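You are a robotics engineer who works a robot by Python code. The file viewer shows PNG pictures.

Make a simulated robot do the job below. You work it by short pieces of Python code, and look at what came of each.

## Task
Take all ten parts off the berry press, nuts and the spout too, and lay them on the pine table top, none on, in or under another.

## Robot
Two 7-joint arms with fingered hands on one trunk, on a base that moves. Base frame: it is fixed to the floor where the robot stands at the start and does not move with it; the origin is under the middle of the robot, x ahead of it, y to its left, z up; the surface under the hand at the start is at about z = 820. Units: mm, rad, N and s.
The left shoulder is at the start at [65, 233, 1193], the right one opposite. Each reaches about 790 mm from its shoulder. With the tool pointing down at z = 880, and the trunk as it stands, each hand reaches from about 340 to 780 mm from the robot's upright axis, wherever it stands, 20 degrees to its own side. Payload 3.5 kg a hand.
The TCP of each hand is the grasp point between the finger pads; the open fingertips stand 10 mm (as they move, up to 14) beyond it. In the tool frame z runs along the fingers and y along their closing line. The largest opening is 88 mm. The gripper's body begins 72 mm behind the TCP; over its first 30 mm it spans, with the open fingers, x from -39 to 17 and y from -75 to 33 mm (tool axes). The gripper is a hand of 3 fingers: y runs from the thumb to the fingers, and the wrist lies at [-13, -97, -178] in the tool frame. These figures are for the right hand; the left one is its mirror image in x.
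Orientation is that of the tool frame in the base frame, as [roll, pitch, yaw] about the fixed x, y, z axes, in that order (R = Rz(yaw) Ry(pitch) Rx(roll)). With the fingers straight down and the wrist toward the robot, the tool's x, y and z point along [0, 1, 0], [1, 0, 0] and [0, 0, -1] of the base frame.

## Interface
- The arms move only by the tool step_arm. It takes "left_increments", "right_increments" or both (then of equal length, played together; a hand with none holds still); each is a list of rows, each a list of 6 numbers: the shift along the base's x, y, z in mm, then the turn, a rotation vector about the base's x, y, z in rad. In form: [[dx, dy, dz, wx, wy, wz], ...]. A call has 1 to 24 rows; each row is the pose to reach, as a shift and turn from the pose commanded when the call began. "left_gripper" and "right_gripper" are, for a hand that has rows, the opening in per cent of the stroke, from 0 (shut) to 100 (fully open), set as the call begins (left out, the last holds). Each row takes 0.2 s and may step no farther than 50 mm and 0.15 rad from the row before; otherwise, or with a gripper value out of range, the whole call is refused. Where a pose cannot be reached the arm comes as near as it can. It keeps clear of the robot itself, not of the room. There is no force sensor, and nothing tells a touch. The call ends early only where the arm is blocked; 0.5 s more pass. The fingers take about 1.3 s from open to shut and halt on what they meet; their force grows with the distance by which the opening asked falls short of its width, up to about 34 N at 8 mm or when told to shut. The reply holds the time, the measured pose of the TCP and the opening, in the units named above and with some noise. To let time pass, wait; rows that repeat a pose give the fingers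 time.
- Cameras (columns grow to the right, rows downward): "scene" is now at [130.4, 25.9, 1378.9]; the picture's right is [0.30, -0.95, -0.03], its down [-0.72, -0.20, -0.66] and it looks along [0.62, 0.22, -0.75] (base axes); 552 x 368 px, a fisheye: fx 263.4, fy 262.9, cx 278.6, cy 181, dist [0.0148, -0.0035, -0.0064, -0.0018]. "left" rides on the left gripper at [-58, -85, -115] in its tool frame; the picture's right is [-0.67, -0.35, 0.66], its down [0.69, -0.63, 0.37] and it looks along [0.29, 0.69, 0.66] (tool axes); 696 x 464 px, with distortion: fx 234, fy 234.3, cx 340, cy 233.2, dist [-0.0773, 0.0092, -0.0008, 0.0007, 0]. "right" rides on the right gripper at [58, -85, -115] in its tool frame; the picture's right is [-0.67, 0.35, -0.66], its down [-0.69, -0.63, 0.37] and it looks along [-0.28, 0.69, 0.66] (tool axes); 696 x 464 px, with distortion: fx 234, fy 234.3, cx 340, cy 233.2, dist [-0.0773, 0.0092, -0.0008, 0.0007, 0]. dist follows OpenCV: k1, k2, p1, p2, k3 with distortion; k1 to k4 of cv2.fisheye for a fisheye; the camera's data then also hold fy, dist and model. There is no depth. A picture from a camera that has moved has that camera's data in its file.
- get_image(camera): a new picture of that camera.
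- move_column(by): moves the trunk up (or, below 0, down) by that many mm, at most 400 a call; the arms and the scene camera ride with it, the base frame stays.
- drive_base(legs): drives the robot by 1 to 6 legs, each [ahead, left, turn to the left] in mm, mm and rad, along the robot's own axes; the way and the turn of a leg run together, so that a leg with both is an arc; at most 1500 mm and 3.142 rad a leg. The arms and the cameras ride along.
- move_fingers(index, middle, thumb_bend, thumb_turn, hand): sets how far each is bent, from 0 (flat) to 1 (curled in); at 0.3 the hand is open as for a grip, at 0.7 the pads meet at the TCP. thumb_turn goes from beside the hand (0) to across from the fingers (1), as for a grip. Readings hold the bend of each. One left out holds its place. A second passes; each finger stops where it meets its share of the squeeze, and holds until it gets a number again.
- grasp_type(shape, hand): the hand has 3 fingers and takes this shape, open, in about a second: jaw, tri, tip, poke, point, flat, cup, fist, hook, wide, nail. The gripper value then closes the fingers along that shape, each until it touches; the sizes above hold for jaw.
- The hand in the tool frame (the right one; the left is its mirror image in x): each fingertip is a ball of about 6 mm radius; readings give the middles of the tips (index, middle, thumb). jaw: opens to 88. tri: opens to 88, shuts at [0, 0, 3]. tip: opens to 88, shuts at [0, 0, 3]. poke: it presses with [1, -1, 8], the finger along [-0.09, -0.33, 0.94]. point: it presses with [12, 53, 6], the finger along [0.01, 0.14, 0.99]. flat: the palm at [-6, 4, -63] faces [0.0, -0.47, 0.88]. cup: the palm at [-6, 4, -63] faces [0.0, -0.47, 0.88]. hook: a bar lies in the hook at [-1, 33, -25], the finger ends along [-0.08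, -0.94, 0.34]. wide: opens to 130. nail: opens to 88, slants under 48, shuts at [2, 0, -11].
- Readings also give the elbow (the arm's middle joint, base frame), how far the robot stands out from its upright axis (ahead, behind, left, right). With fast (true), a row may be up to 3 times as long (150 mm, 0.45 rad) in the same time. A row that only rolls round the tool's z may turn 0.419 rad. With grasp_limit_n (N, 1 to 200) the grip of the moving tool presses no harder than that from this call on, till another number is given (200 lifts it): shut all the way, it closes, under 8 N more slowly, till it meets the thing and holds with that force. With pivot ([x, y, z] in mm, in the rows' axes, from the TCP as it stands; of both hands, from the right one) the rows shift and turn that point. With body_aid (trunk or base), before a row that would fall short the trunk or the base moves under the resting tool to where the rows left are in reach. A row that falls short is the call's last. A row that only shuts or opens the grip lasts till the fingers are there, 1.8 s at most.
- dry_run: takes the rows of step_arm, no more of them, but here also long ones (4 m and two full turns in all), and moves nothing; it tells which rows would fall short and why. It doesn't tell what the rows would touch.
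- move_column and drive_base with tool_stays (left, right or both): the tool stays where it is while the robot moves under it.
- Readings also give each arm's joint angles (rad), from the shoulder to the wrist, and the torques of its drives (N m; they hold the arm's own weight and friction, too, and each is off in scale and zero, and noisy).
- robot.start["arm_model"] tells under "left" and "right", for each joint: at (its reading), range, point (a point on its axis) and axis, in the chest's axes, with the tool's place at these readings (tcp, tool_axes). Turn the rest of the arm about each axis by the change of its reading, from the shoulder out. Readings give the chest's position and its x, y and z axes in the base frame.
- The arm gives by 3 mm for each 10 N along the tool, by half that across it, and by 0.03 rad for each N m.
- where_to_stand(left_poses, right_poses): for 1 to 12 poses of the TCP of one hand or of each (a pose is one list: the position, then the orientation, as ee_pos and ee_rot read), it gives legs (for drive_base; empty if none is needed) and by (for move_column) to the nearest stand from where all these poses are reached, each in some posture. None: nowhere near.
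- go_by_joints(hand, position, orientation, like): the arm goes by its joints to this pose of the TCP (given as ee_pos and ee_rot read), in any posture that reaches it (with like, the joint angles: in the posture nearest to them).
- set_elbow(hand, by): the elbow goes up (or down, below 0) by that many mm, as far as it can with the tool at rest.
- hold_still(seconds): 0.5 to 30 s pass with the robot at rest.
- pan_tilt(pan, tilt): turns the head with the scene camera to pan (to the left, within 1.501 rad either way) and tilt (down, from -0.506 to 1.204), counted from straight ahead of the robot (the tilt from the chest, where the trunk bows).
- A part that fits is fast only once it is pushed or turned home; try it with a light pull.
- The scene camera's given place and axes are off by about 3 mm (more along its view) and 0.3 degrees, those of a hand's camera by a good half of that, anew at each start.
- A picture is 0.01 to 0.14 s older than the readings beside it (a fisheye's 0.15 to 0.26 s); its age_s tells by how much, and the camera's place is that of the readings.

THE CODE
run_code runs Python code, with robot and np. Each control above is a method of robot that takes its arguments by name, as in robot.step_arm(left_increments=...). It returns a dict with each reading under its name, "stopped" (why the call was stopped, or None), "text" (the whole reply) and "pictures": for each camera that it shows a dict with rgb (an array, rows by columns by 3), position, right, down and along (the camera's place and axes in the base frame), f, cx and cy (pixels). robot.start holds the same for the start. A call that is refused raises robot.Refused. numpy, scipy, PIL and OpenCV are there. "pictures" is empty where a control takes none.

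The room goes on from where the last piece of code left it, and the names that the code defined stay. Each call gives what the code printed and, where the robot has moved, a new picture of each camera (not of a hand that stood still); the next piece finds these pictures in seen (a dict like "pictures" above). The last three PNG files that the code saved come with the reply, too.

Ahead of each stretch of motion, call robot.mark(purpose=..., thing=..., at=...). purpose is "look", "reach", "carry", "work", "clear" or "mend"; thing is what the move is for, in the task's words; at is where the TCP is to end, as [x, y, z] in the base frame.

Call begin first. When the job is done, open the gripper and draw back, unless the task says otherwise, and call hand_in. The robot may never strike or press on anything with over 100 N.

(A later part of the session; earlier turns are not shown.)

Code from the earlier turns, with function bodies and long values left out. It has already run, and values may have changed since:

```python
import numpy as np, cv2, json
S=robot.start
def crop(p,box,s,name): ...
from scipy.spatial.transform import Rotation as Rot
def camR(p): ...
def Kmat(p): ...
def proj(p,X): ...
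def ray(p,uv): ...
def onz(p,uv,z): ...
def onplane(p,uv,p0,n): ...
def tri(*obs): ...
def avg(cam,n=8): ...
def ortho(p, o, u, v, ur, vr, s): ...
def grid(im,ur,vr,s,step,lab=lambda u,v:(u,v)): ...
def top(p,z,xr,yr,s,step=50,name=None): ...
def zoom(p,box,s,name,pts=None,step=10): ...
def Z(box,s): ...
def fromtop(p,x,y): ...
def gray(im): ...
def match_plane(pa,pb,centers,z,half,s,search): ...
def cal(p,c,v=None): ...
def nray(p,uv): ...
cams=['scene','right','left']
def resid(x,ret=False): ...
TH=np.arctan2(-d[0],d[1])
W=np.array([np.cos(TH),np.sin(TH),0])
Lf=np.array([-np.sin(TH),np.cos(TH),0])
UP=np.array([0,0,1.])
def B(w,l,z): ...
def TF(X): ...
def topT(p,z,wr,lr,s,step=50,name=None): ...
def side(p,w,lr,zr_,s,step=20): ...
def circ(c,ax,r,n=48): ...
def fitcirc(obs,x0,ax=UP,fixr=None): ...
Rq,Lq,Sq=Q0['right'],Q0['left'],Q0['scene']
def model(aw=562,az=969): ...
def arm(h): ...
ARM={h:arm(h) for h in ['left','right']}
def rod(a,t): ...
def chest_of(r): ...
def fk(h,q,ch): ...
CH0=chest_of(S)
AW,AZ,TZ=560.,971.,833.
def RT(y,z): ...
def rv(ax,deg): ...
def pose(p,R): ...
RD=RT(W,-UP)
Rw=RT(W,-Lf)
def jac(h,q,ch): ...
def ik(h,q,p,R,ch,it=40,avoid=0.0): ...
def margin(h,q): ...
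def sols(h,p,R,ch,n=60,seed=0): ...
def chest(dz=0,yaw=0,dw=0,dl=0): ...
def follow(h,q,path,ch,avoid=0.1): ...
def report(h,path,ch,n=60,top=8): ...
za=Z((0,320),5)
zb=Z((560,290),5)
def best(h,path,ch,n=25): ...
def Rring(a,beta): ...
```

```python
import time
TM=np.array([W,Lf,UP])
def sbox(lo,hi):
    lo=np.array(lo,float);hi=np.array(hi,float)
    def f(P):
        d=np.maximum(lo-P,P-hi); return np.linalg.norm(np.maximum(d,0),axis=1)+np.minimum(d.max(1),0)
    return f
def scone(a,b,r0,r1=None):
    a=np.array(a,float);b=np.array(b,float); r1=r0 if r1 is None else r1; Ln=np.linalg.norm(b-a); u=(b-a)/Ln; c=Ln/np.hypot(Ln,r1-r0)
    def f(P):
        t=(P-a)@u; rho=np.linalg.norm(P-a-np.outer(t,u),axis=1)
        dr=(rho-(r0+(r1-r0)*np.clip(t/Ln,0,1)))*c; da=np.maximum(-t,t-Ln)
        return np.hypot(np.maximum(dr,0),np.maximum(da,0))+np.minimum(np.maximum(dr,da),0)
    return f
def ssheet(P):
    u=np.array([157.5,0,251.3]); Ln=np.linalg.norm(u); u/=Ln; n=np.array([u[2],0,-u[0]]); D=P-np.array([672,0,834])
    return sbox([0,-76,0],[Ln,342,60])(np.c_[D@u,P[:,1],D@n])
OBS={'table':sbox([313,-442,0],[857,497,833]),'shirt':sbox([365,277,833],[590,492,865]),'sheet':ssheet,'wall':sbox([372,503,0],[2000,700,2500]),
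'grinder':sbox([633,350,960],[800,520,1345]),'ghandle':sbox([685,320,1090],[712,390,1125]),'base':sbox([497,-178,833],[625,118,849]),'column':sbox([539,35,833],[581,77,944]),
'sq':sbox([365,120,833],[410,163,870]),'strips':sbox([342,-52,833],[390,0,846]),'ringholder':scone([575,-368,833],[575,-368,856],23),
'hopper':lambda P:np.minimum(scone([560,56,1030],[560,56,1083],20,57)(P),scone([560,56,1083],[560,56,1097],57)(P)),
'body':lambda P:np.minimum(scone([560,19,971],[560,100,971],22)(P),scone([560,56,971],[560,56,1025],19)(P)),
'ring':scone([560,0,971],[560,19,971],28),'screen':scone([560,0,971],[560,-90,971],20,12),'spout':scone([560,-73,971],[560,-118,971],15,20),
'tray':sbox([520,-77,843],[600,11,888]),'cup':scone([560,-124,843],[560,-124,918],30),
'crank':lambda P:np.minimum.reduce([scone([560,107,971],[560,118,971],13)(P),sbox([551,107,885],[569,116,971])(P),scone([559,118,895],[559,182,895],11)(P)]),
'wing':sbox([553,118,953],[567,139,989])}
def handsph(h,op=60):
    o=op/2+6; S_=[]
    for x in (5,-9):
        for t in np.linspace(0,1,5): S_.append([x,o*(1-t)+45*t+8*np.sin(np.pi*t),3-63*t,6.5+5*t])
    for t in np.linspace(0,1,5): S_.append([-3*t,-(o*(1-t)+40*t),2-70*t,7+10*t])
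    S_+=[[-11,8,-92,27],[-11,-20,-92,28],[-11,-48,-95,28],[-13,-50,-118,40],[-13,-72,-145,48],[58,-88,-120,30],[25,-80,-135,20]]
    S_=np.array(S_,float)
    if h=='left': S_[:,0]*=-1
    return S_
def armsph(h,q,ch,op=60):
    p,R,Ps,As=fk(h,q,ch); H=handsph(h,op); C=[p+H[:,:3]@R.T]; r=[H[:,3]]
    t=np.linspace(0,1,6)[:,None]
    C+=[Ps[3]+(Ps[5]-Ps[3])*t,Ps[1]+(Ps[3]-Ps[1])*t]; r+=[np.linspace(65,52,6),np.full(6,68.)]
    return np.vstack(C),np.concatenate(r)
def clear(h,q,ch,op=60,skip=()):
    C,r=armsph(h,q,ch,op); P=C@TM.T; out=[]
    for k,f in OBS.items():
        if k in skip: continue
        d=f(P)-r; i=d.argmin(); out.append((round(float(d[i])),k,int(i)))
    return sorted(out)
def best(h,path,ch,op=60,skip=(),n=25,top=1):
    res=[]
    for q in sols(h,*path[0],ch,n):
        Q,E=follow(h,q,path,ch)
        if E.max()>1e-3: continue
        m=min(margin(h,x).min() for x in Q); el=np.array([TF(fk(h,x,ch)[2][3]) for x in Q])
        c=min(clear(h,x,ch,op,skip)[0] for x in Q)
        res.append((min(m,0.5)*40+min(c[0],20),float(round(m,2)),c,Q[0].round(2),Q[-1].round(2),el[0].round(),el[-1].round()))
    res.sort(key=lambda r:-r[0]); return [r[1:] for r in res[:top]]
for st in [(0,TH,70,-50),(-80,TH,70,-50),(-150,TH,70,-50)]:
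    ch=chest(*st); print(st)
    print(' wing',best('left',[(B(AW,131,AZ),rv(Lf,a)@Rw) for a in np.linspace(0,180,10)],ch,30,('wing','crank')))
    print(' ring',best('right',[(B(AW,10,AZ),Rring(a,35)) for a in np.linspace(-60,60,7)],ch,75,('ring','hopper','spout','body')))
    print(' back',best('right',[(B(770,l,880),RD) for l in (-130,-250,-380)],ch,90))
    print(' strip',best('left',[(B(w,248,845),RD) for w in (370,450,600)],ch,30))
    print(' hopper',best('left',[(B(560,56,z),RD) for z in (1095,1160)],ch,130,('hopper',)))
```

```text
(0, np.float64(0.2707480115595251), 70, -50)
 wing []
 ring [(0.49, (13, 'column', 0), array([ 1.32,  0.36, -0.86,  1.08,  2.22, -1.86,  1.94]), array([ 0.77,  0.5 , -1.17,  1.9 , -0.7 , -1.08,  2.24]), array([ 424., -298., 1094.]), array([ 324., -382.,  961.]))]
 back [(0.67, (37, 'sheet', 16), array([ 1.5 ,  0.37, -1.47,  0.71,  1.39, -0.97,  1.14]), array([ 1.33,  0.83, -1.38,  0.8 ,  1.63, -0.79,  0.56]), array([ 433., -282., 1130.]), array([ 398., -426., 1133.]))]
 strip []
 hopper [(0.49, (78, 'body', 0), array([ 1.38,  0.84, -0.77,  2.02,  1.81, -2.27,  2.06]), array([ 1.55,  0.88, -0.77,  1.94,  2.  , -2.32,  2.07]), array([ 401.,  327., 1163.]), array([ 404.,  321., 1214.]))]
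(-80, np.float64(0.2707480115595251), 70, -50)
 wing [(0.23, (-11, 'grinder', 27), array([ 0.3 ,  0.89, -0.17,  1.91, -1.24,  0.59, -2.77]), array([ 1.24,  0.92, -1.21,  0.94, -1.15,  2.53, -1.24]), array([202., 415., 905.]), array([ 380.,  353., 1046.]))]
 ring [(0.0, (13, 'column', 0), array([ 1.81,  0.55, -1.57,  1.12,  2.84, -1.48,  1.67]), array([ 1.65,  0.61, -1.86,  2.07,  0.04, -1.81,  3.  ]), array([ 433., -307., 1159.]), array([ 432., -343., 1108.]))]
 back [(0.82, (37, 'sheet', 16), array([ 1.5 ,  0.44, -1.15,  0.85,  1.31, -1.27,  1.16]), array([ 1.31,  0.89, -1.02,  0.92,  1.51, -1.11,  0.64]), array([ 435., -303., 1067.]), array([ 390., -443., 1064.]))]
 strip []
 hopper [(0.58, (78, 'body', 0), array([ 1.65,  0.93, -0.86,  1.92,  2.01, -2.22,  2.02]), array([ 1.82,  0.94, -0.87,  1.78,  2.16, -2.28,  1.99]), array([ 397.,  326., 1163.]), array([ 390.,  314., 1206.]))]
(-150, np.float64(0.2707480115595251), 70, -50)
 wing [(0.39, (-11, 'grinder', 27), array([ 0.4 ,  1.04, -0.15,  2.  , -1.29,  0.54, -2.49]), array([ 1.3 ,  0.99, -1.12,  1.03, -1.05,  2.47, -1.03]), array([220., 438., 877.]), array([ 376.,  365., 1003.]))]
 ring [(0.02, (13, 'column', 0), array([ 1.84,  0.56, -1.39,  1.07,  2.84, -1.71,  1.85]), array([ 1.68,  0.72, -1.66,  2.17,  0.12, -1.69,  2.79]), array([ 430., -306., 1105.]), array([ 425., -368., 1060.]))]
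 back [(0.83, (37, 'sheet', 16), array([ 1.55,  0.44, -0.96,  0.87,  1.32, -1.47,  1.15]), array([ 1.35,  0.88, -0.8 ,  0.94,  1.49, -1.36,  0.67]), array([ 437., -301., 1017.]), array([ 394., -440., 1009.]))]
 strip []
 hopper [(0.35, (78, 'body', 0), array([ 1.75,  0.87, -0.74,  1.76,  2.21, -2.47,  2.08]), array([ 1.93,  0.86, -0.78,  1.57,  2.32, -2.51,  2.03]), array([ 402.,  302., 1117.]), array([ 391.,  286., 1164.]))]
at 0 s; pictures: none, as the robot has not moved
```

```python
def nullopt(h,q,p,R,ch,cost,iters=30):
    q,e=ik(h,q,p,R,ch); c=cost(q)
    for k in range(iters):
        J=jac(h,q,ch)[3]; n=np.linalg.svd(J)[2][-1]; ok=False
        for s in (0.08,-0.08):
            q2,e2=ik(h,q+s*n,p,R,ch)
            if e2<1e-3 and cost(q2)<c: q,c,e,ok=q2,cost(q2),e2,True; break
        if not ok: break
    return q,e
def limcost(h):
    lim=ARM[h]['lim']; mid=lim.mean(1); hw=(lim[:,1]-lim[:,0])/2
    return lambda q:(((q-mid)/hw)**6).sum()
def track(h,q,path,ch,op=60,skip=(),it=4,show=True,every=1):
    Q=[]
    for i,(p,R) in enumerate(path):
        q,e=nullopt(h,q,p,R,ch,limcost(h),it); Q.append(q)
        if show and (i%every==0 or e>1e-3): print(TF(p).round(),q.round(2),'m%.2f'%margin(h,q).min(),'ERR' if e>1e-3 else '',TF(fk(h,q,ch)[2][3]).round(),clear(h,q,ch,op,skip)[:2])
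    return np.array(Q)
def interp(keys,n=None,ds=25,dr=0.14):
    out=[]
    for (p0,R0),(p1,R1) in zip(keys[:-1],keys[1:]):
        w=Rot.from_matrix(R1@R0.T).as_rotvec(); k=n or max(1,int(np.ceil(max(np.linalg.norm(p1-p0)/ds,np.linalg.norm(w)/dr))))
        for t in np.arange(1,k+1)/k: out.append((p0+(p1-p0)*t,Rot.from_rotvec(w*t).as_matrix()@R0))
    return out
chA=chest(-100,TH,70,-60)
OBS['grinder']=lambda P:np.minimum.reduce([sbox([635,372,962],[800,520,982])(P),sbox([660,390,1100],[760,520,1300])(P),sbox([633,503,960],[800,520,1345])(P)])
qL=np.array([0.3,0.89,-0.17,1.91,-1.24,0.59,-2.77])
print('wing');QW=track('left',qL,[(B(AW,131,AZ),rv(Lf,a)@Rw) for a in np.linspace(0,180,13)],chA,30,('wing','crank'),every=2)
print('to strip');Q=track('left',QW[3],interp([(B(AW,160,AZ),rv(Lf,45)@Rw),(B(500,230,950),rv(UP,-60)@RD),(B(470,250,845),rv(UP,-60)@RD),(B(350,240,840),rv(UP,-90)@RD)]),chA,30,('wing','crank'),every=3)
print('hopper');Q=track('left',Q[-1],interp([(B(350,240,840),rv(UP,-90)@RD),(B(450,200,1120),rv(UP,-45)@RD),(B(560,56,1130),rv(UP,-30)@RD),(B(560,56,1095),rv(UP,-30)@RD),(B(560,56,1150),rv(UP,-30)@RD),(B(600,250,1100),rv(UP,-45)@RD),(B(630,265,910),rv(UP,-45)@RD)]),chA,130,('wing','crank','hopper'),every=3)
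qs=np.array(S['left_joint angles'])
print('flip')
for t in np.linspace(0,1,11):
    q=qs+(QW[1]-qs)*t; p,R,Ps,As=fk('left',q,chA); print(TF(p).round(),TF(Ps[5]).round(),TF(Ps[3]).round(),clear('left',q,chA,88)[:2])
```

```text
R [ 250.  453. 1040.] [(36, 'wall', 24), (81, 'body', 0)]
[514. 214. 955.] [ 0.76  1.39 -0.39  1.8  -1.57  1.46 -3.  ] m0.00 ERR [ 248.  455. 1050.] [(37, 'wall', 24), (82, 'body', 0)]
[511. 218. 954.] [ 0.78  1.42 -0.43  1.82 -1.57  1.43 -3.  ] m0.00 ERR [ 245.  457. 1060.] [(38, 'wall', 24), (84, 'body', 0)]
[507. 222. 952.] [ 0.8   1.46 -0.45  1.86 -1.57  1.4  -3.  ] m0.00 ERR [ 241.  459. 1070.] [(40, 'wall', 24), (85, 'body', 0)]
[504. 226. 951.] [ 0.81  1.5  -0.48  1.89 -1.57  1.37 -3.  ] m0.00 ERR [ 236.  461. 1080.] [(43, 'wall', 24), (87, 'body', 0)]
[500. 230. 950.] [ 0.82  1.54 -0.51  1.93 -1.57  1.33 -3.  ] m0.00 ERR [ 230.  463. 1090.] [(46, 'wall', 24), (88, 'body', 0)]
[494. 234. 929.] [ 0.74  1.55 -0.49  1.96 -1.56  1.27 -3.  ] m0.00 ERR [ 222.  466. 1084.] [(46, 'wall', 24), (91, 'shirt', 5)]
[488. 238. 908.] [ 0.66  1.55 -0.47  1.97 -1.56  1.21 -3.  ] m0.00 ERR [ 214.  468. 1078.] [(47, 'wall', 24), (74, 'shirt', 5)]
[482. 242. 887.] [ 0.59  1.55 -0.46  1.99 -1.56  1.16 -3.  ] m0.00 ERR [ 207.  470. 1072.] [(48, 'wall', 24), (55, 'table', 5)]
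[476. 246. 866.] [ 0.52  1.54 -0.46  1.99 -1.56  1.1  -3.  ] m0.00 ERR [ 200.  472. 1067.] [(34, 'table', 5), (46, 'shirt', 7)]
[470. 250. 845.] [ 0.47  1.54 -0.47  2.   -1.56  1.05 -3.  ] m0.00 ERR [ 195.  473. 1062.] [(13, 'table', 5), (31, 'shirt', 8)]
[446. 248. 844.] [ 0.36  1.52 -0.34  2.02 -1.56  1.13 -3.  ] m0.00 ERR [ 184.  475. 1052.] [(14, 'table', 5), (32, 'shirt', 9)]
[422. 246. 843.] [ 0.27  1.49 -0.25  2.05 -1.56  1.22 -3.  ] m0.00 ERR [ 175.  476. 1043.] [(14, 'table', 5), (33, 'shirt', 9)]
[398. 244. 842.] [ 0.2   1.48 -0.18  2.08 -1.57  1.29 -3.  ] m0.00 ERR [ 166.  477. 1037.] [(13, 'table', 5), (32, 'shirt', 15)]
[374. 242. 841.] [ 0.15  1.47 -0.13  2.12 -1.57  1.35 -3.  ] m0.00 ERR [ 159.  478. 1034.] [(12, 'table', 5), (26, 'sq', 0)]
[350. 240. 840.] [ 0.1   1.46 -0.09  2.16 -1.57  1.4  -3.  ] m0.00 ERR [ 153.  478. 1032.] [(11, 'table', 5), (20, 'sq', 0)]
hopper
[358. 237. 863.] [ 0.09  1.46 -0.    2.18 -1.57  1.43 -3.  ] m0.00 ERR [ 152.  479. 1035.] [(12, 'table', 5), (18, 'sq', 0)]
[367. 233. 887.] [ 0.1   1.47  0.07  2.2  -1.57  1.46 -3.  ] m0.00 ERR [ 153.  479. 1039.] [(28, 'sq', 0), (38, 'table', 5)]
[375. 230. 910.] [ 0.13  1.47  0.13  2.21 -1.57  1.48 -3.  ] m0.00 ERR [ 156.  479. 1043.] [(46, 'sq', 5), (63, 'table', 5)]
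[383. 227. 933.] [ 0.17  1.49  0.18  2.22 -1.57  1.51 -3.  ] m0.00 ERR [ 161.  479. 1049.] [(68, 'sq', 5), (81, 'wall', 25)]
[392. 223. 957.] [ 0.22  1.5   0.2   2.21 -1.57  1.53 -3.  ] m0.00 ERR [ 167.  478. 1056.] [(82, 'wall', 25), (91, 'sq', 5)]
[400. 220. 980.] [ 0.29  1.52  0.2   2.21 -1.57  1.55 -3.  ] m0.00 ERR [ 174.  477. 1066.] [(84, 'wall', 25), (88, 'body', 0)]
[ 408.  217. 1003.] [ 0.38  1.55  0.19  2.19 -1.57  1.57 -3.  ] m0.00 ERR [ 182.  476. 1078.] [(83, 'wall', 24), (87, 'body', 0)]
[ 417.  213. 1027.] [ 0.49  1.58  0.14  2.17 -1.57  1.59 -3.  ] m0.00 ERR [ 190.  474. 1092.] [(81, 'wall', 24), (90, 'body', 0)]
[ 425.  210. 1050.] [ 0.62  1.61  0.07  2.15 -1.57  1.6  -3.  ] m0.00 ERR [ 197.  471. 1107.] [(81, 'wall', 24), (97, 'body', 0)]
[ 433.  207. 1073.] [ 0.79  1.65 -0.06  2.11 -1.57  1.61 -3.  ] m0.00 ERR [ 203.  467. 1125.] [(82, 'wall', 24), (105, 'body', 0)]
[ 442.  203. 1097.] [ 1.01  1.68 -0.23  2.08 -1.57  1.62 -3.  ] m0.00 ERR [ 209.  462. 1144.] [(84, 'wall', 24), (113, 'body', 0)]
[ 450.  200. 1120.] [ 1.27  1.69 -0.45  2.04 -1.58  1.65 -3.  ] m0.00 ERR [ 216.  455. 1162.] [(84, 'wall', 23), (126, 'body', 0)]
[ 464.  182. 1121.] [ 1.49  1.66 -0.69  2.04 -1.6   1.59 -3.  ] m0.00 ERR [ 229.  447. 1175.] [(80, 'wall', 23), (113, 'body', 0)]
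[ 478.  164. 1122.] [ 1.7   1.62 -0.93  2.04 -1.61  1.53 -3.  ] m0.00 ERR [ 242.  438. 1190.] [(78, 'wall', 33), (103, 'body', 0)]
[ 491.  146. 1124.] [ 1.88  1.57 -1.13  2.02 -1.62  1.47 -3.  ] m0.00 ERR [ 254.  426. 1206.] [(73, 'wall', 33), (96, 'body', 0)]
[ 505.  128. 1125.] [ 2.01  1.51 -1.28  1.99 -1.62  1.42 -3.  ] m0.00 ERR [ 266.  413. 1221.] [(71, 'wall', 33), (93, 'body', 0)]
[ 519.  110. 1126.] [ 2.1   1.44 -1.39  1.95 -1.63  1.38 -3.  ] m0.00 ERR [ 278.  398. 1234.] [(73, 'wall', 33), (93, 'body', 5)]
[ 532.   92. 1128.] [ 2.14  1.37 -1.45  1.9  -1.65  1.35 -3.  ] m0.00 ERR [ 292.  382. 1244.] [(77, 'wall', 33), (94, 'body', 0)]
[ 546.   74. 1129.] [ 2.11  1.29 -1.41  1.85 -1.71  1.38 -3.  ] m0.00  [ 311.  366. 1244.] [(82, 'wall', 33), (99, 'body', 0)]
[ 560.   56. 1095.] [ 2.11  1.23 -1.49  1.87 -1.76  1.28 -2.87] m0.14  [ 325.  354. 1242.] [(78, 'body', 0), (88, 'wall', 33)]
[ 560.   56. 1150.] [ 2.16  1.2  -1.42  1.74 -1.72  1.43 -3.  ] m0.00  [ 324.  344. 1256.] [(98, 'wall', 33), (126, 'body', 0)]
[ 564.   78. 1144.] [ 2.18  1.25 -1.49  1.74 -1.65  1.37 -3.  ] m0.00 ERR [ 312.  356. 1256.] [(91, 'wall', 33), (120, 'body', 0)]
[ 569.   99. 1139.] [ 2.19  1.3  -1.54  1.73 -1.59  1.33 -3.  ] m0.00 ERR [ 303.  366. 1253.] [(85, 'wall', 33), (117, 'body', 0)]
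[ 573.  121. 1133.] [ 2.14  1.34 -1.52  1.72 -1.57  1.33 -3.  ] m0.00 ERR [ 298.  377. 1244.] [(78, 'wall', 33), (118, 'body', 0)]
[ 578.  142. 1128.] [ 2.07  1.38 -1.47  1.69 -1.56  1.36 -3.  ] m0.00 ERR [ 296.  387. 1231.] [(71, 'wall', 33), (122, 'body', 0)]
[ 582.  164. 1122.] [ 1.99  1.4  -1.4   1.65 -1.56  1.39 -3.  ] m0.00 ERR [ 294.  396. 1219.] [(65, 'wall', 33), (130, 'body', 0)]
[ 587.  185. 1117.] [ 1.92  1.42 -1.33  1.61 -1.56  1.42 -3.  ] m0.00 ERR [ 293.  402. 1208.] [(60, 'wall', 33), (131, 'ghandle', 15)]
[ 591.  207. 1111.] [ 1.84  1.43 -1.27  1.55 -1.55  1.46 -3.  ] m0.00 ERR [ 293.  407. 1198.] [(56, 'wall', 33), (106, 'ghandle', 15)]
[ 596.  228. 1106.] [ 1.78  1.43 -1.21  1.48 -1.55  1.51 -3.  ] m0.00 ERR [ 294.  410. 1188.] [(53, 'wall', 33), (82, 'ghandle', 15)]
[ 600.  250. 1100.] [ 1.72  1.43 -1.16  1.39 -1.56  1.56 -3.  ] m0.00 ERR [ 297.  412. 1180.] [(47, 'wall', 23), (54, 'ghandle', 9)]
[ 604.  252. 1076.] [ 1.64  1.43 -1.13  1.42 -1.56  1.5  -3.  ] m0.00 ERR [ 297.  416. 1168.] [(42, 'ghandle', 15), (43, 'wall', 23)]
[ 608.  254. 1052.] [ 1.57  1.43 -1.1   1.44 -1.56  1.45 -3.  ] m0.00 ERR [ 297.  420. 1157.] [(28, 'ghandle', 15), (40, 'wall', 23)]
[ 611.  256. 1029.] [ 1.5   1.42 -1.07  1.46 -1.56  1.4  -3.  ] m0.00 ERR [ 298.  422. 1145.] [(21, 'ghandle', 15), (37, 'wall', 23)]
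[ 615.  258. 1005.] [ 1.43  1.41 -1.06  1.47 -1.56  1.35 -3.  ] m0.00 ERR [ 298.  424. 1134.] [(18, 'ghandle', 15), (35, 'wall', 23)]
[619. 259. 981.] [ 1.38  1.4  -1.04  1.47 -1.56  1.3  -3.  ] m0.00 ERR [ 300.  425. 1123.] [(18, 'ghandle', 15), (34, 'wall', 23)]
[622. 261. 958.] [ 1.32  1.38 -1.04  1.46 -1.56  1.25 -3.  ] m0.00 ERR [ 302.  426. 1112.] [(30, 'ghandle', 15), (31, 'sheet', 5)]
[626. 263. 934.] [ 1.27  1.36 -1.03  1.45 -1.56  1.21 -3.  ] m0.00 ERR [ 304.  425. 1101.] [(15, 'sheet', 5), (32, 'wall', 23)]
[630. 265. 910.] [ 1.23  1.33 -1.03  1.43 -1.56  1.17 -3.  ] m0.00 ERR [ 307.  424. 1089.] [(-1, 'sheet', 5), (32, 'wall', 23)]
flip
[ 462.  196. 1191.] [ 364.  209. 1369.] [ 255.  423. 1211.] [(74, 'wall', 33), (120, 'hopper', 0)]
[ 523.  191. 1186.] [ 394.  208. 1341.] [ 274.  422. 1191.] [(59, 'wall', 33), (108, 'hopper', 0)]
[ 582.  191. 1189.] [ 421.  210. 1310.] [ 290.  421. 1167.] [(48, 'wall', 33), (112, 'hopper', 10)]
[ 632.  194. 1201.] [ 444.  214. 1276.] [ 301.  422. 1138.] [(40, 'wall', 33), (105, 'hopper', 20)]
[ 663.  198. 1220.] [ 463.  220. 1238.] [ 307.  423. 1106.] [(35, 'wall', 33), (85, 'hopper', 20)]
[ 673.  198. 1237.] [ 477.  230. 1199.] [ 307.  424. 1072.] [(34, 'wall', 33), (90, 'hopper', 20)]
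[ 662.  188. 1241.] [ 486.  242. 1157.] [ 300.  425. 1037.] [(38, 'wall', 33), (79, 'hopper', 15)]
[ 638.  167. 1221.] [ 490.  256. 1114.] [ 287.  426. 1002.] [(47, 'hopper', 15), (47, 'wall', 33)]
[ 609.  142. 1168.] [ 488.  272. 1071.] [267. 426. 969.] [(30, 'hopper', 15), (61, 'wall', 23)]
[ 584.  125. 1082.] [ 479.  290. 1027.] [241. 425. 938.] [(15, 'hopper', 10), (44, 'wing', 15)]
[560. 131. 971.] [463. 309. 984.] [209. 422. 912.] [(30, 'wing', 11), (32, 'crank', 10)]
at 0 s; pictures: none, as the robot has not moved
```

```python
def branches(h,p,R,ch,op=60,skip=(),n=14):
    out={}
    for q in sols(h,p,R,ch,n):
        s='+' if q[5]>0 else '-'
        q,e=nullopt(h,q,p,R,ch,limcost(h),12)
        s='+' if q[5]>0 else '-'
        m=margin(h,q).min()
        if s not in out or m>out[s][0]: out[s]=(m,q)
    return out
def fmap(h,name,p,Rf,angs,ch,op=60,skip=()):
    print(name)
    for a in angs:
        o=branches(h,p,Rf(a),ch,op,skip)
        print('  ',a,' | '.join('%s m%.2f q567 %s el %s %s'%(s,o[s][0],o[s][1][4:].round(1),TF(fk(h,o[s][1],ch)[2][3]).round(),clear(h,o[s][1],ch,op,skip)[0][:2]) for s in sorted(o)))
Y=lambda a:rv(UP,a)@RD
fmap('left','strip front',B(380,245,845),Y,[-90,-45,0,45,90],chA,30)
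fmap('left','strip mid',B(500,245,845),Y,[-90,-45,0,45,90],chA,30)
fmap('left','hopper',B(560,56,1095),Y,[-60,-30,0,30],chA,130,('hopper',))
fmap('left','hopper place',B(625,255,910),Y,[-60,-30,0,30],chA,130,('wing','crank'))
fmap('right','hopper',B(560,56,1095),Y,[-30,0,30,60],chA,130,('hopper',))
fmap('right','ring',B(560,10,971),lambda a:Rring(a,35),[-60,-30,0,30,60],chA,70,('hopper','ring','spout','body'))
fmap('right','spout',B(560,-100,971),lambda a:rv(-Lf,-a)@RT(W,Lf),[0,45,90],chA,60,('spout','screen'))
fmap('right','A',B(720,-300,860),Y,[-45,0,45,90],chA,60)
```

```text
strip front
   -90 + m0.34 q567 [-1.6  1.4  1.6] el [ 141.  479. 1033.] (-3, 'shirt') | - m0.34 q567 [ 2.4 -1.5 -0.6] el [ 139.  475. 1008.] (-3, 'shirt')
   -45 + m0.08 q567 [-2.2  1.5  2.5] el [ 77. 452. 942.] (3, 'table') | - m0.08 q567 [-2.4 -0.1 -2.2] el [ 175.  410. 1254.] (2, 'table')
   0 
   45 
   90 + m0.03 q567 [-2.4  2.  -0.7] el [ 333.  378. 1191.] (-8, 'shirt')
strip mid
   -90 + m0.77 q567 [-1.6  1.5  1.5] el [ 248.  453. 1030.] (-3, 'shirt') | - m0.49 q567 [ 2.4 -2.2 -0.3] el [255. 400. 910.] (-3, 'shirt')
   -45 + m0.46 q567 [-2.4  1.7  2.4] el [197. 424. 909.] (3, 'table') | - m0.46 q567 [ 1.8 -2.1  0.3] el [217. 360. 846.] (2, 'table')
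   0 + m0.21 q567 [-2.6  1.3 -2.4] el [ 212.  469. 1063.] (3, 'table') | - m0.23 q567 [ 1.3 -2.2  1.2] el [205. 358. 840.] (3, 'table')
   45 + m0.11 q567 [ 2.8  2.5 -2.5] el [270. 422. 964.] (-5, 'shirt') | - m0.25 q567 [ 0.4 -2.5  1.3] el [250. 132. 799.] (-32, 'table')
   90 + m0.49 q567 [-2.3  1.9 -1. ] el [ 362.  350. 1185.] (-12, 'wing')
hopper
   -60 + m0.43 q567 [-2.1  1.9  2.6] el [ 390.  337. 1104.] (78, 'body') | - m0.62 q567 [ 2.2 -2.2  0.8] el [ 407.  305. 1063.] (78, 'body')
   -30 + m0.14 q567 [-1.8  1.3 -2.9] el [ 325.  354. 1242.] (78, 'body') | - m0.67 q567 [ 2.1 -2.2  1.4] el [ 400.  320. 1089.] (78, 'body')
   0 + m0.61 q567 [-2.   1.5 -2.3] el [ 329.  323. 1270.] (78, 'body') | - m0.62 q567 [ 2.1 -2.2  2. ] el [ 389.  322. 1159.] (78, 'body')
   30 + m0.59 q567 [-2.1  1.8 -2. ] el [ 335.  271. 1298.] (78, 'body')
hopper place
   -60 + m1.02 q567 [-1.3  1.2  2. ] el [ 311.  420. 1105.] (34, 'grinder') | - m0.69 q567 [ 2.  -2.2  0. ] el [340. 350. 941.] (12, 'shirt')
   -30 + m0.36 q567 [-2.3  1.6  2.6] el [298. 414. 987.] (16, 'sheet') | - m0.65 q567 [ 1.6 -2.2  0.5] el [332. 318. 898.] (-21, 'shirt')
   0 + m0.52 q567 [-2.2  1.  -2.5] el [ 295.  424. 1149.] (12, 'sheet') | - m0.72 q567 [ 1.4 -2.   1.1] el [314. 364. 923.] (9, 'shirt')
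   30 + m0.47 q567 [-2.4  1.3 -1.9] el [ 325.  391. 1178.] (18, 'sheet') | - m0.41 q567 [ 0.4 -2.4  1. ] el [355. 153. 873.] (-57, 'sq')
hopper
   -30 + m0.53 q567 [-2.   1.9 -2. ] el [ 346. -166. 1272.] (78, 'body')
   0 + m0.59 q567 [-1.9  1.6 -2.2] el [ 363. -226. 1283.] (78, 'body') | - m0.67 q567 [ 1.9 -2.2  2.1] el [ 415. -226. 1184.] (78, 'body')
   30 + m0.41 q567 [-1.8  1.3 -2.6] el [ 380. -272. 1270.] (78, 'body') | - m0.59 q567 [ 1.7 -2.2  1.5] el [ 430. -228. 1101.] (78, 'body')
   60 + m0.11 q567 [-2.2  1.7  2.9] el [ 431. -277. 1150.] (78, 'body') | - m0.46 q567 [ 1.7 -2.3  0.9] el [ 424. -207. 1066.] (78, 'body')
ring
   -60 + m0.71 q567 [-1.4  1.6 -2.3] el [ 436. -313. 1120.] (13, 'column') | - m0.56 q567 [ 2.3 -2.2  2.3] el [ 431. -281. 1023.] (13, 'column')
   -30 + m0.94 q567 [-1.7  1.2 -1.9] el [ 424. -363. 1146.] (13, 'screen') | - m0.65 q567 [ 1.8 -2.2  2.2] el [ 415. -293.  968.] (13, 'screen')
   0 + m0.43 q567 [-2.4  1.  -1.2] el [ 410. -374. 1188.] (13, 'screen') | - m0.60 q567 [ 1.2 -1.9  2. ] el [ 399. -323.  937.] (13, 'screen')
   30 + m0.11 q567 [ 2.8  1.5 -2.1] el [ 378. -356.  911.] (10, 'table') | - m0.41 q567 [ 0.4 -1.6  1.5] el [ 326. -294.  844.] (-57, 'table')
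   60 + m0.43 q567 [ 2.1  1.3 -1.7] el [ 379. -388.  928.] (13, 'screen') | - m0.43 q567 [-0.2 -1.5  2.4] el [ 407. -388.  988.] (13, 'screen')
spout
   0 + m0.49 q567 [-2.3  1.  -2.4] el [ 238. -350.  795.] (-33, 'table') | - m0.45 q567 [-1.  -0.8 -1.8] el [ 361. -493. 1119.] (30, 'cup')
   45 + m0.49 q567 [-2.3  1.3 -1.5] el [ 305. -437.  870.] (-30, 'table') | - m0.49 q567 [ 1.5 -1.9  2.4] el [ 292. -318.  819.] (-47, 'table')
   90 + m0.75 q567 [-1.9  1.6 -1.1] el [ 355. -448.  938.] (-6, 'cup') | - m0.18 q567 [-2.5 -0.7  1.4] el [ 366. -412. 1247.] (-6, 'cup')
A
   -45 + m0.64 q567 [-2.2  1.4 -1.8] el [ 418. -384. 1146.] (18, 'table') | - m0.86 q567 [ 1.4 -1.8  2.1] el [ 413. -412. 1057.] (18, 'table')
   0 + m0.62 q567 [-2.   0.8 -2.4] el [ 391. -448. 1140.] (18, 'table') | - m1.10 q567 [ 1.2 -1.6  1. ] el [ 375. -434.  959.] (18, 'table')
   45 + m0.68 q567 [-1.2  0.9  2.3] el [ 391. -456. 1100.] (18, 'table') | - m0.56 q567 [ 2.3 -0.9 -0.3] el [ 390. -458. 1089.] (18, 'table')
   90
at 0 s; pictures: none, as the robot has not moved
```

```python
def manifold(h,p,R,ch,n=10,step=0.12,seeds=()):
    lim=ARM[h]['lim']; out=[]
    st=[]
    for q in seeds:
        q,e=ik(h,q,p,R,ch,15)
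        if e<1e-3: st.append(q)
    for q in st+sols(h,p,R,ch,n):
        if out and np.abs(np.array(out)-q).max(1).min()<step*1.2: continue
        out.append(q)
        for sg in (1,-1):
            x=q.copy(); d=sg*np.linalg.svd(jac(h,x,ch)[3])[2][-1]
            for k in range(90):
                nn=np.linalg.svd(jac(h,x,ch)[3])[2][-1]; d=nn*np.sign(nn@d)
                y=x+step*d
                if margin(h,y).min()<0.02: break
                x,e=ik(h,y,p,R,ch,6)
                if e>1e-3: break
                out.append(x)
    return np.array(out)
def dp(h,path,ch,op=60,skip=(),q0=None,maxd=0.6,show=2):
    L=[];seeds=()
    for p,R in path:
        Q=manifold(h,p,R,ch,8,seeds=seeds)
        if len(Q)==0: print('unreachable',TF(p)); return
        sc=np.array([min(margin(h,q).min(),0.6,max(clear(h,q,ch,op,skip)[0][0],-50)/25+0.2) for q in Q]); L.append((Q,sc)); seeds=Q[::10]
    V=L[0][1].copy(); C=np.zeros(len(V)); bk=[]
    if q0 is not None: V=np.where(np.abs(L[0][0]-q0).max(1)<0.8,V,-9)
    for (Qa,_),(Qb,sb) in zip(L[:-1],L[1:]):
        D=np.abs(Qb[:,None]-Qa[None]).max(2); Vv=np.where(D<maxd,np.minimum(V[None],sb[:,None]),-9); Cc=C[None]+D**2
        j=(Vv-0.05*Cc).argmax(1); r=np.arange(len(Qb)); V=Vv[r,j]; C=Cc[r,j]; bk.append(j)
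    res={}
    for e in np.argsort(-(V-0.05*C)):
        if V[e]<-5: break
        idx=[e]
        for j in bk[::-1]: idx.append(j[idx[-1]])
        Q=np.array([L[k][0][i] for k,i in enumerate(idx[::-1])]); key=(Q[0][5]>0,Q[-1][5]>0,Q[0][4]>0,Q[0][6]>0)
        if key not in res:
            res[key]=Q
            if len(res)<=show:
                print(' score %.2f'%V[e]); 
                for k in sorted(set([0,len(Q)//2,len(Q)-1])): print('    ',Q[k].round(2),TF(fk(h,Q[k],ch)[2][3]).round(),clear(h,Q[k],ch,op,skip)[0])
    if not res: print(' none')
    return list(res.values())
t0=time.time()
for dz in (0,-80):
  for beta,a0,a1 in [(40,-60,60),(40,-75,45),(15,-50,70)]:
    print(dz,beta,a0,a1); dp('right',[(B(AW,10,AZ),Rring(a,beta)) for a in np.linspace(a0,a1,13)],chest(dz,TH,70,-60),70,('ring','hopper','spout','body','screen','column'),show=3)
print(time.time()-t0)
```

```text
0 40 -60 60
 score 0.21
     [ 2.    0.39 -2.24  1.14 -0.27  1.06 -2.61] [ 427. -265. 1266.] (36, 'tray', 6)
     [ 2.22  0.46 -2.31  1.9   0.24 -0.63 -2.69] [ 401. -268. 1334.] (68, 'tray', 5)
     [ 1.74  0.35 -2.23  1.85  0.13 -2.02 -2.77] [ 437. -278. 1184.] (40, 'tray', 10)
0 40 -75 45
 score 0.23
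     [ 1.83  0.31 -2.13  0.83 -0.47  1.51 -2.63] [ 434. -254. 1210.] (29, 'tray', 7)
     [ 2.24  0.46 -2.33  1.78  0.24 -0.2  -2.76] [ 398. -268. 1340.] (58, 'tray', 5)
     [ 1.88  0.38 -2.24  1.95  0.24 -1.78 -2.73] [ 434. -273. 1230.] (46, 'tray', 10)
0 15 -50 70
 none
-80 40 -60 60
 none
-80 40 -75 45
 score 0.18
     [ 1.98  0.39 -2.11  0.9  -0.49  1.6  -2.59] [ 428. -263. 1182.] (29, 'tray', 7)
     [ 2.46  0.5  -2.39  1.8   0.22 -0.01 -2.72] [ 357. -265. 1318.] (58, 'tray', 5)
     [ 2.09  0.49 -2.19  2.1   0.32 -1.68 -2.77] [ 416. -285. 1224.] (46, 'tray', 10)
-80 15 -50 70
 none
10.564863443374634
at 0 s; pictures: none, as the robot has not moved
```

```python
ch=chest(0,TH,70,-60)
sk=('ring','hopper','spout','body','screen','column')
q=np.array([1.32,0.36,-0.86,1.08,2.22,-1.86,1.94])
path=[(B(AW,10,AZ),Rring(a,35)) for a in np.linspace(-60,60,13)]
Q,E=follow('right',q,path,ch)
for x,e in zip(Q,E): print(x.round(2),round(e,4),TF(fk('right',x,ch)[2][3]).round(),clear('right',x,ch,70,sk)[0])
m=manifold('right',*path[6],ch,8,seeds=[Q[6]]); print(len(m))
for x in m[::6]: print(x.round(2),TF(fk('right',x,ch)[2][3]).round())
```

```text
[ 1.34  0.33 -0.86  1.05  2.21 -1.85  1.94] 0.0 [ 424. -299. 1095.] (37, 'tray', 6)
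[ 1.3   0.39 -0.86  1.25  2.02 -1.74  1.94] 0.0 [ 421. -320. 1088.] (40, 'tray', 5)
[ 1.26  0.43 -0.87  1.42  1.83 -1.64  1.96] 0.0 [ 417. -336. 1082.] (44, 'tray', 5)
[ 1.22  0.47 -0.88  1.56  1.64 -1.57  1.98] 0.0 [ 412. -349. 1074.] (49, 'tray', 5)
[ 1.19  0.49 -0.9   1.69  1.43 -1.52  2.01] 0.0 [ 407. -359. 1066.] (55, 'tray', 5)
[ 1.14  0.51 -0.92  1.8   1.21 -1.48  2.04] 0.0 [ 400. -367. 1055.] (62, 'tray', 5)
[ 1.09  0.51 -0.94  1.89  0.97 -1.44  2.05] 0.0 [ 392. -372. 1041.] (69, 'tray', 5)
[ 1.03  0.51 -0.98  1.96  0.73 -1.41  2.06] 0.0 [ 382. -376. 1026.] (67, 'tray', 10)
[ 0.98  0.5  -1.02  2.    0.47 -1.36  2.06] 0.0 [ 371. -379. 1010.] (60, 'tray', 10)
[ 0.92  0.5  -1.07  2.01  0.2  -1.29  2.07] 0.0 [ 360. -382.  996.] (54, 'tray', 10)
[ 0.88  0.5  -1.12  1.99 -0.09 -1.22  2.1 ] 0.0 [ 349. -384.  984.] (48, 'tray', 10)
[ 0.84  0.49 -1.16  1.95 -0.38 -1.15  2.16] 0.0 [ 339. -384.  973.] (44, 'tray', 10)
[ 0.81  0.48 -1.2   1.88 -0.68 -1.11  2.26] 0.0 [ 331. -383.  965.] (40, 'tray', 10)
31
[ 1.09  0.51 -0.94  1.89  0.97 -1.44  2.05] [ 392. -372. 1041.]
[ 1.45  0.67 -1.37  1.9   0.96 -1.14  2.34] [ 422. -384. 1148.]
[ 1.82  0.67 -1.8   1.9   0.84 -0.87  2.67] [ 427. -353. 1246.]
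[ 0.98  0.42 -0.81  1.89  0.96 -1.54  1.95] [ 376. -356. 1007.]
[ 0.73  0.05 -0.47  1.87  0.82 -1.78  1.61] [ 314. -275.  935.]
[ 0.59 -0.36 -0.18  1.86  0.57 -1.86  1.19] [ 252. -172.  928.]
at 0 s; pictures: none, as the robot has not moved
```

```python
def fam(h,p,R,ch,op,skip,n=30):
    Q=manifold(h,p,R,ch,n); out={}
    for q in Q:
        c=clear(h,q,ch,op,skip)[0]; s=min(margin(h,q).min(),0.8,c[0]/25+0.2); key=('+' if q[5]>0 else '-')+('a' if q[6]>0 else 'b')
        if key not in out or s>out[key][0]: out[key]=(s,q,c)
    return ' | '.join('%s %.2f %s el%s'%(k,v[0],v[1][4:].round(1),TF(fk(h,v[1],ch)[2][3]).round()) for k,v in sorted(out.items()))
ch=chest(0,TH,70,-60)
for beta in (60,90):
  for a in (-90,-60,-30,0,30):
    print(beta,a,fam('right',B(AW,-85,AZ),Rring(a,beta),ch,50,('spout','screen','hopper','cup'),20))
for beta in (60,90):
  for a in (-90,-60,-30):
    print('out',beta,a,fam('right',B(AW,-190,AZ),Rring(a,beta),ch,50,('spout','screen','hopper','cup'),20))
```

```text
60 -90 +b 0.80 [-2.1  2.1 -2.1] el[ 385. -376. 1030.] | -a 0.45 [ 2.4 -2.2  2.5] el[ 379. -357. 1013.]
60 -60 +b 0.80 [-2.   1.6 -2. ] el[ 364. -426. 1032.] | -a 0.80 [ 2.  -1.8  2.2] el[ 354. -393.  994.]
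60 -30 +a 0.45 [1.  0.  2.5] el[ 393. -428. 1272.] | +b 0.66 [-2.2  1.1 -1.8] el[ 341. -469. 1041.] | -a 0.68 [ 1.5 -1.8  1.8] el[ 300. -355.  931.] | -b 0.46 [-2.3 -0.  -0.4] el[ 393. -430. 1270.]
60 0 +a 0.46 [2.4 0.6 0.3] el[ 391. -446. 1242.] | +b 0.25 [-2.6  0.9 -2. ] el[ 288. -461.  974.] | -a 0.51 [ 1.1 -1.4  1.2] el[ 237. -327.  891.] | -b 0.47 [-0.4 -0.6 -2.5] el[ 392. -444. 1244.]
60 30 +a 0.16 [1.9 1.4 0. ] el[ 419. -383. 1242.] | +b 0.50 [ 2.3  0.5 -0.7] el[ 310. -499. 1037.] | -a 0.53 [ 1.1 -0.8  0.5] el[ 190. -341.  878.] | -b 0.41 [-0.6 -1.2 -2.6] el[ 400. -440. 1198.]
90 -90 +b 0.80 [-2.   1.5 -1.2] el[ 330. -435.  993.] | -a 0.56 [ 2.3 -0.9  2.4] el[ 365. -480. 1114.]
90 -60 +a 0.40 [1.4 0.3 2.6] el[ 395. -436. 1252.] | +b 0.65 [-2.2  1.2 -1.4] el[ 294. -446.  967.] | -a 0.64 [ 1.6 -0.8  2.4] el[ 318. -484. 1026.] | -b 0.63 [-2.  -0.1 -0.2] el[ 384. -464. 1218.]
90 -30 +a 0.57 [1.9 0.5 1.3] el[ 385. -466. 1193.] | +b 0.59 [-2.3  0.8 -1.7] el[ 257. -443.  939.] | -a 0.60 [ 1.3 -1.2  1.7] el[ 225. -356.  891.] | -b 0.57 [-0.9 -0.6 -1.5] el[ 387. -463. 1197.]
90 0 +a 0.67 [2.2 0.  0.3] el[ 274. -478.  977.] | +b 0.67 [-1.6  0.1 -2.3] el[ 265. -471.  964.] | -a 0.69 [ 1.5 -0.6  0.8] el[ 212. -386.  894.] | -b 0.67 [-1.5 -0.  -2.3] el[ 275. -479.  980.]
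90 30 +a 0.80 [-0.7  0.5  2.2] el[ 232. -403.  907.] | -a 0.10 [ 1.9 -1.4  0. ] el[ 200. -213.  891.] | -b 0.80 [-1.4 -1.2 -1.9] el[ 375. -457. 1094.]
out 60 -90 +b 0.75 [-1.6  1.9 -2.2] el[ 372. -458. 1088.] | -a 0.27 [-2.6 -1.5  1.4] el[ 411. -409. 1234.]
out 60 -60 +b 0.80 [-1.8  1.6 -2.2] el[ 331. -491. 1057.] | -a 0.70 [ 2.2 -2.1  2.1] el[ 326. -433.  987.]
out 60 -30 +a 0.24 [0.5 0.3 2.7] el[ 354. -478. 1288.] | +b 0.68 [-2.2  1.4 -2.3] el[ 281. -489.  994.] | -a 0.68 [ 1.7 -1.9  1.7] el[ 279. -404.  932.] | -b 0.26 [-2.6 -0.3 -0.2] el[ 352. -482. 1284.]
out 90 -90 +b 0.80 [-2.   1.8 -1.5] el[ 292. -469.  984.] | -a 0.54 [ 2.3 -1.4  2.5] el[ 300. -513. 1046.] | -b 0.00 [ 2.4 -2.9 -3. ] el[ 302. -322.  926.]
out 90 -60 +a 0.13 [0.9 0.6 2.9] el[ 362. -474. 1277.] | +b 0.68 [-2.1  1.5 -1.8] el[ 248. -462.  947.] | -a 0.68 [ 1.8 -1.6  2.2] el[ 248. -430.  927.] | -b 0.07 [-1.9 -0.6 -0. ] el[ 366. -465. 1283.]
out 90 -30 +a 0.60 [1.3 0.5 1.9] el[ 328. -528. 1200.] | +b 0.63 [-2.2  1.2 -2.3] el[ 207. -420.  905.] | -a 0.63 [ 1.7 -1.3  1.6] el[ 207. -411.  901.] | -b 0.59 [-1.6 -0.5 -1. ] el[ 327. -528. 1199.]
at 0 s; pictures: none, as the robot has not moved
```

```python
d=B(70,-60,0)[:2]-np.array(S['robot x, y, heading'][:2]); th=TH-0.003
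Mx=np.array([[np.sin(th)/th,-(1-np.cos(th))/th],[(1-np.cos(th))/th,np.sin(th)/th]]); ab=np.linalg.solve(Mx,d); print(ab)
LOG=[]
def keep(r):
    global ST; ST=r; LOG.append({k:v for k,v in r.items() if k!='pictures'})
    if r['stopped']: print('STOPPED:',r['stopped'])
    return r
robot.mark(purpose='reach',thing='berry press',at=[float(x) for x in B(474,-89,1215)])
r=keep(robot.drive_base(legs=[[float(ab[0]),float(ab[1]),float(th)]]))
print(r['text'])
robot.mark(purpose='look',thing='berry press',at=r['right_ee_pos'])
r=keep(robot.pan_tilt(pan=0.03,tilt=0.72))
```

```text
[ 78.34154815 -49.50740421]
time: 1.9
left_ee_pos: [397.8, 314.0, 1290.5]
left_ee_rot: [-3.138, 0.002, 1.838]
left_grip_width: 87.6
left_shape: jaw
left_bend: [0.3, 0.3, 0.3, 0.97]
left_fingertips: [[-4.5, 48.7, 2.3], [9.1, 50.1, 3.2], [-0.2, -50.1, 0.9]]
left_joint angles: [1.866, 1.545, -0.799, 2.016, 2.51, -2.204, 1.747]
left_joint torques: [11.29, 1.12, 3.63, -2.44, -0.11, -0.04, 0.07]
left_elbow: [136.6, 477.4, 1314.2]
right_ee_pos: [482.0, 39.1, 1216.4]
right_ee_rot: [-3.139, 0.002, 1.837]
right_grip_width: 87.7
right_shape: jaw
right_bend: [0.3, 0.3, 0.3, 0.97]
right_fingertips: [[4.6, 48.8, 2.1], [-8.9, 50.0, 3.9], [0.3, -50.1, 0.7]]
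right_joint angles: [2.293, 0.941, -1.381, 2.012, -2.084, 1.838, -2.142]
right_joint torques: [10.02, 2.7, 5.21, -2.86, -0.37, -0.08, 0.01]
right_elbow: [436.9, -285.0, 1391.6]
trunk travel left (down, up): [-250.0, 205.0]
robot x, y, heading: [86.4, -38.0, 0.266]
stands out: [468.0, 255.0, 552.0, 384.0]
chest position: [91.6, -36.8, 1173.3]
chest axes: [[0.9582, 0.262, -0.1149], [-0.2638, 0.9646, -0.0008], [0.1107, 0.0311, 0.9934]]
head pan, tilt: [0.302, 0.742]
at 3 s; pictures: scene, right, left
```

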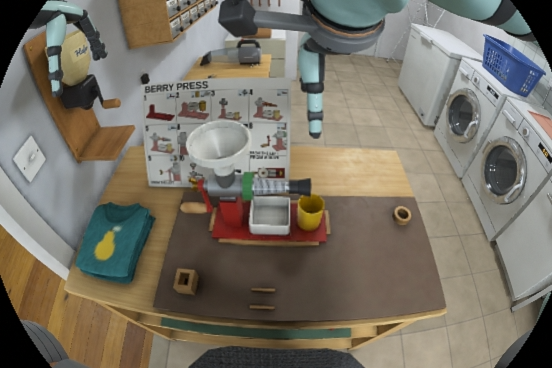

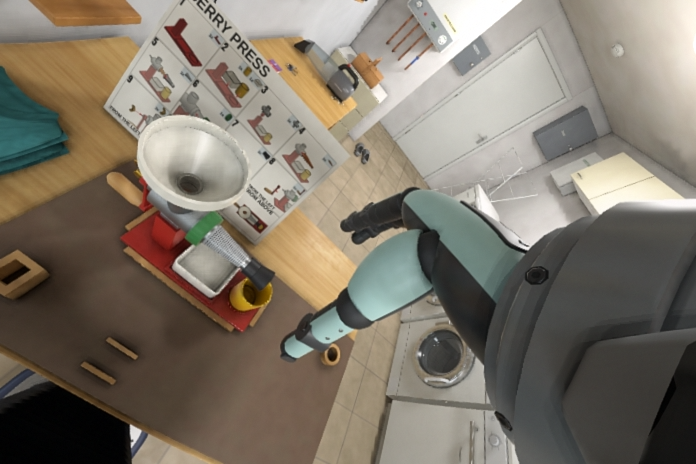

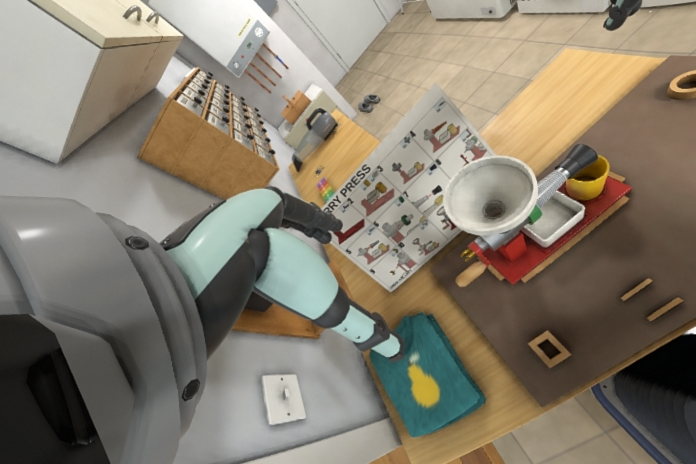

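```python
def shot(c,n=6): return cal(avg(c,n),c)
Q1={c:shot(c) for c in cams}
def rect(w0,w1,l0,l1,z,n=25):
    t=np.linspace(0,1,n)[:,None]; c=[B(w0,l0,z),B(w0,l1,z),B(w1,l1,z),B(w1,l0,z)]
    return np.vstack([c[i]+(c[(i+1)%4]-c[i])*t for i in range(4)])
def model2():
    return np.vstack([model(AW,AZ),circ(B(559.5,55.5,1097),UP,57.3,90),circ(B(560,-124,917.5),UP,29.5),rect(508.5,618,104.4,-164.8,843,50),rect(520,600,11,-76.5,887)])
def around(p,X,half,s,name,pts=None):
    u,v=proj(p,[X])[0]; h,w=p['rgb'].shape[:2]; hx,hy=(half,half) if np.isscalar(half) else half
    box=(int(max(0,u-hx)),int(max(0,v-hy)),int(min(w,u+hx)),int(min(h,v+hy))); print(name,'box',box,'scale',s)
    zoom(p,box,s,name,pts); return Z(box[:2],s)
Za=around(Q1['scene'],B(560,20,980),(95,80),6,'a.png',model2())
Zb=around(Q1['right'],B(560,20,990),(110,120),5,'b.png',model2())
Zc=around(Q1['left'],B(560,10,950),(105,85),5.5,'c.png',model2())
```

```text
a.png box (147, 103, 337, 263) scale 6
b.png box (91, 99, 311, 339) scale 5
c.png box (418, 128, 628, 298) scale 5.5
at 3 s; pictures: a.png, b.png, c.png
```

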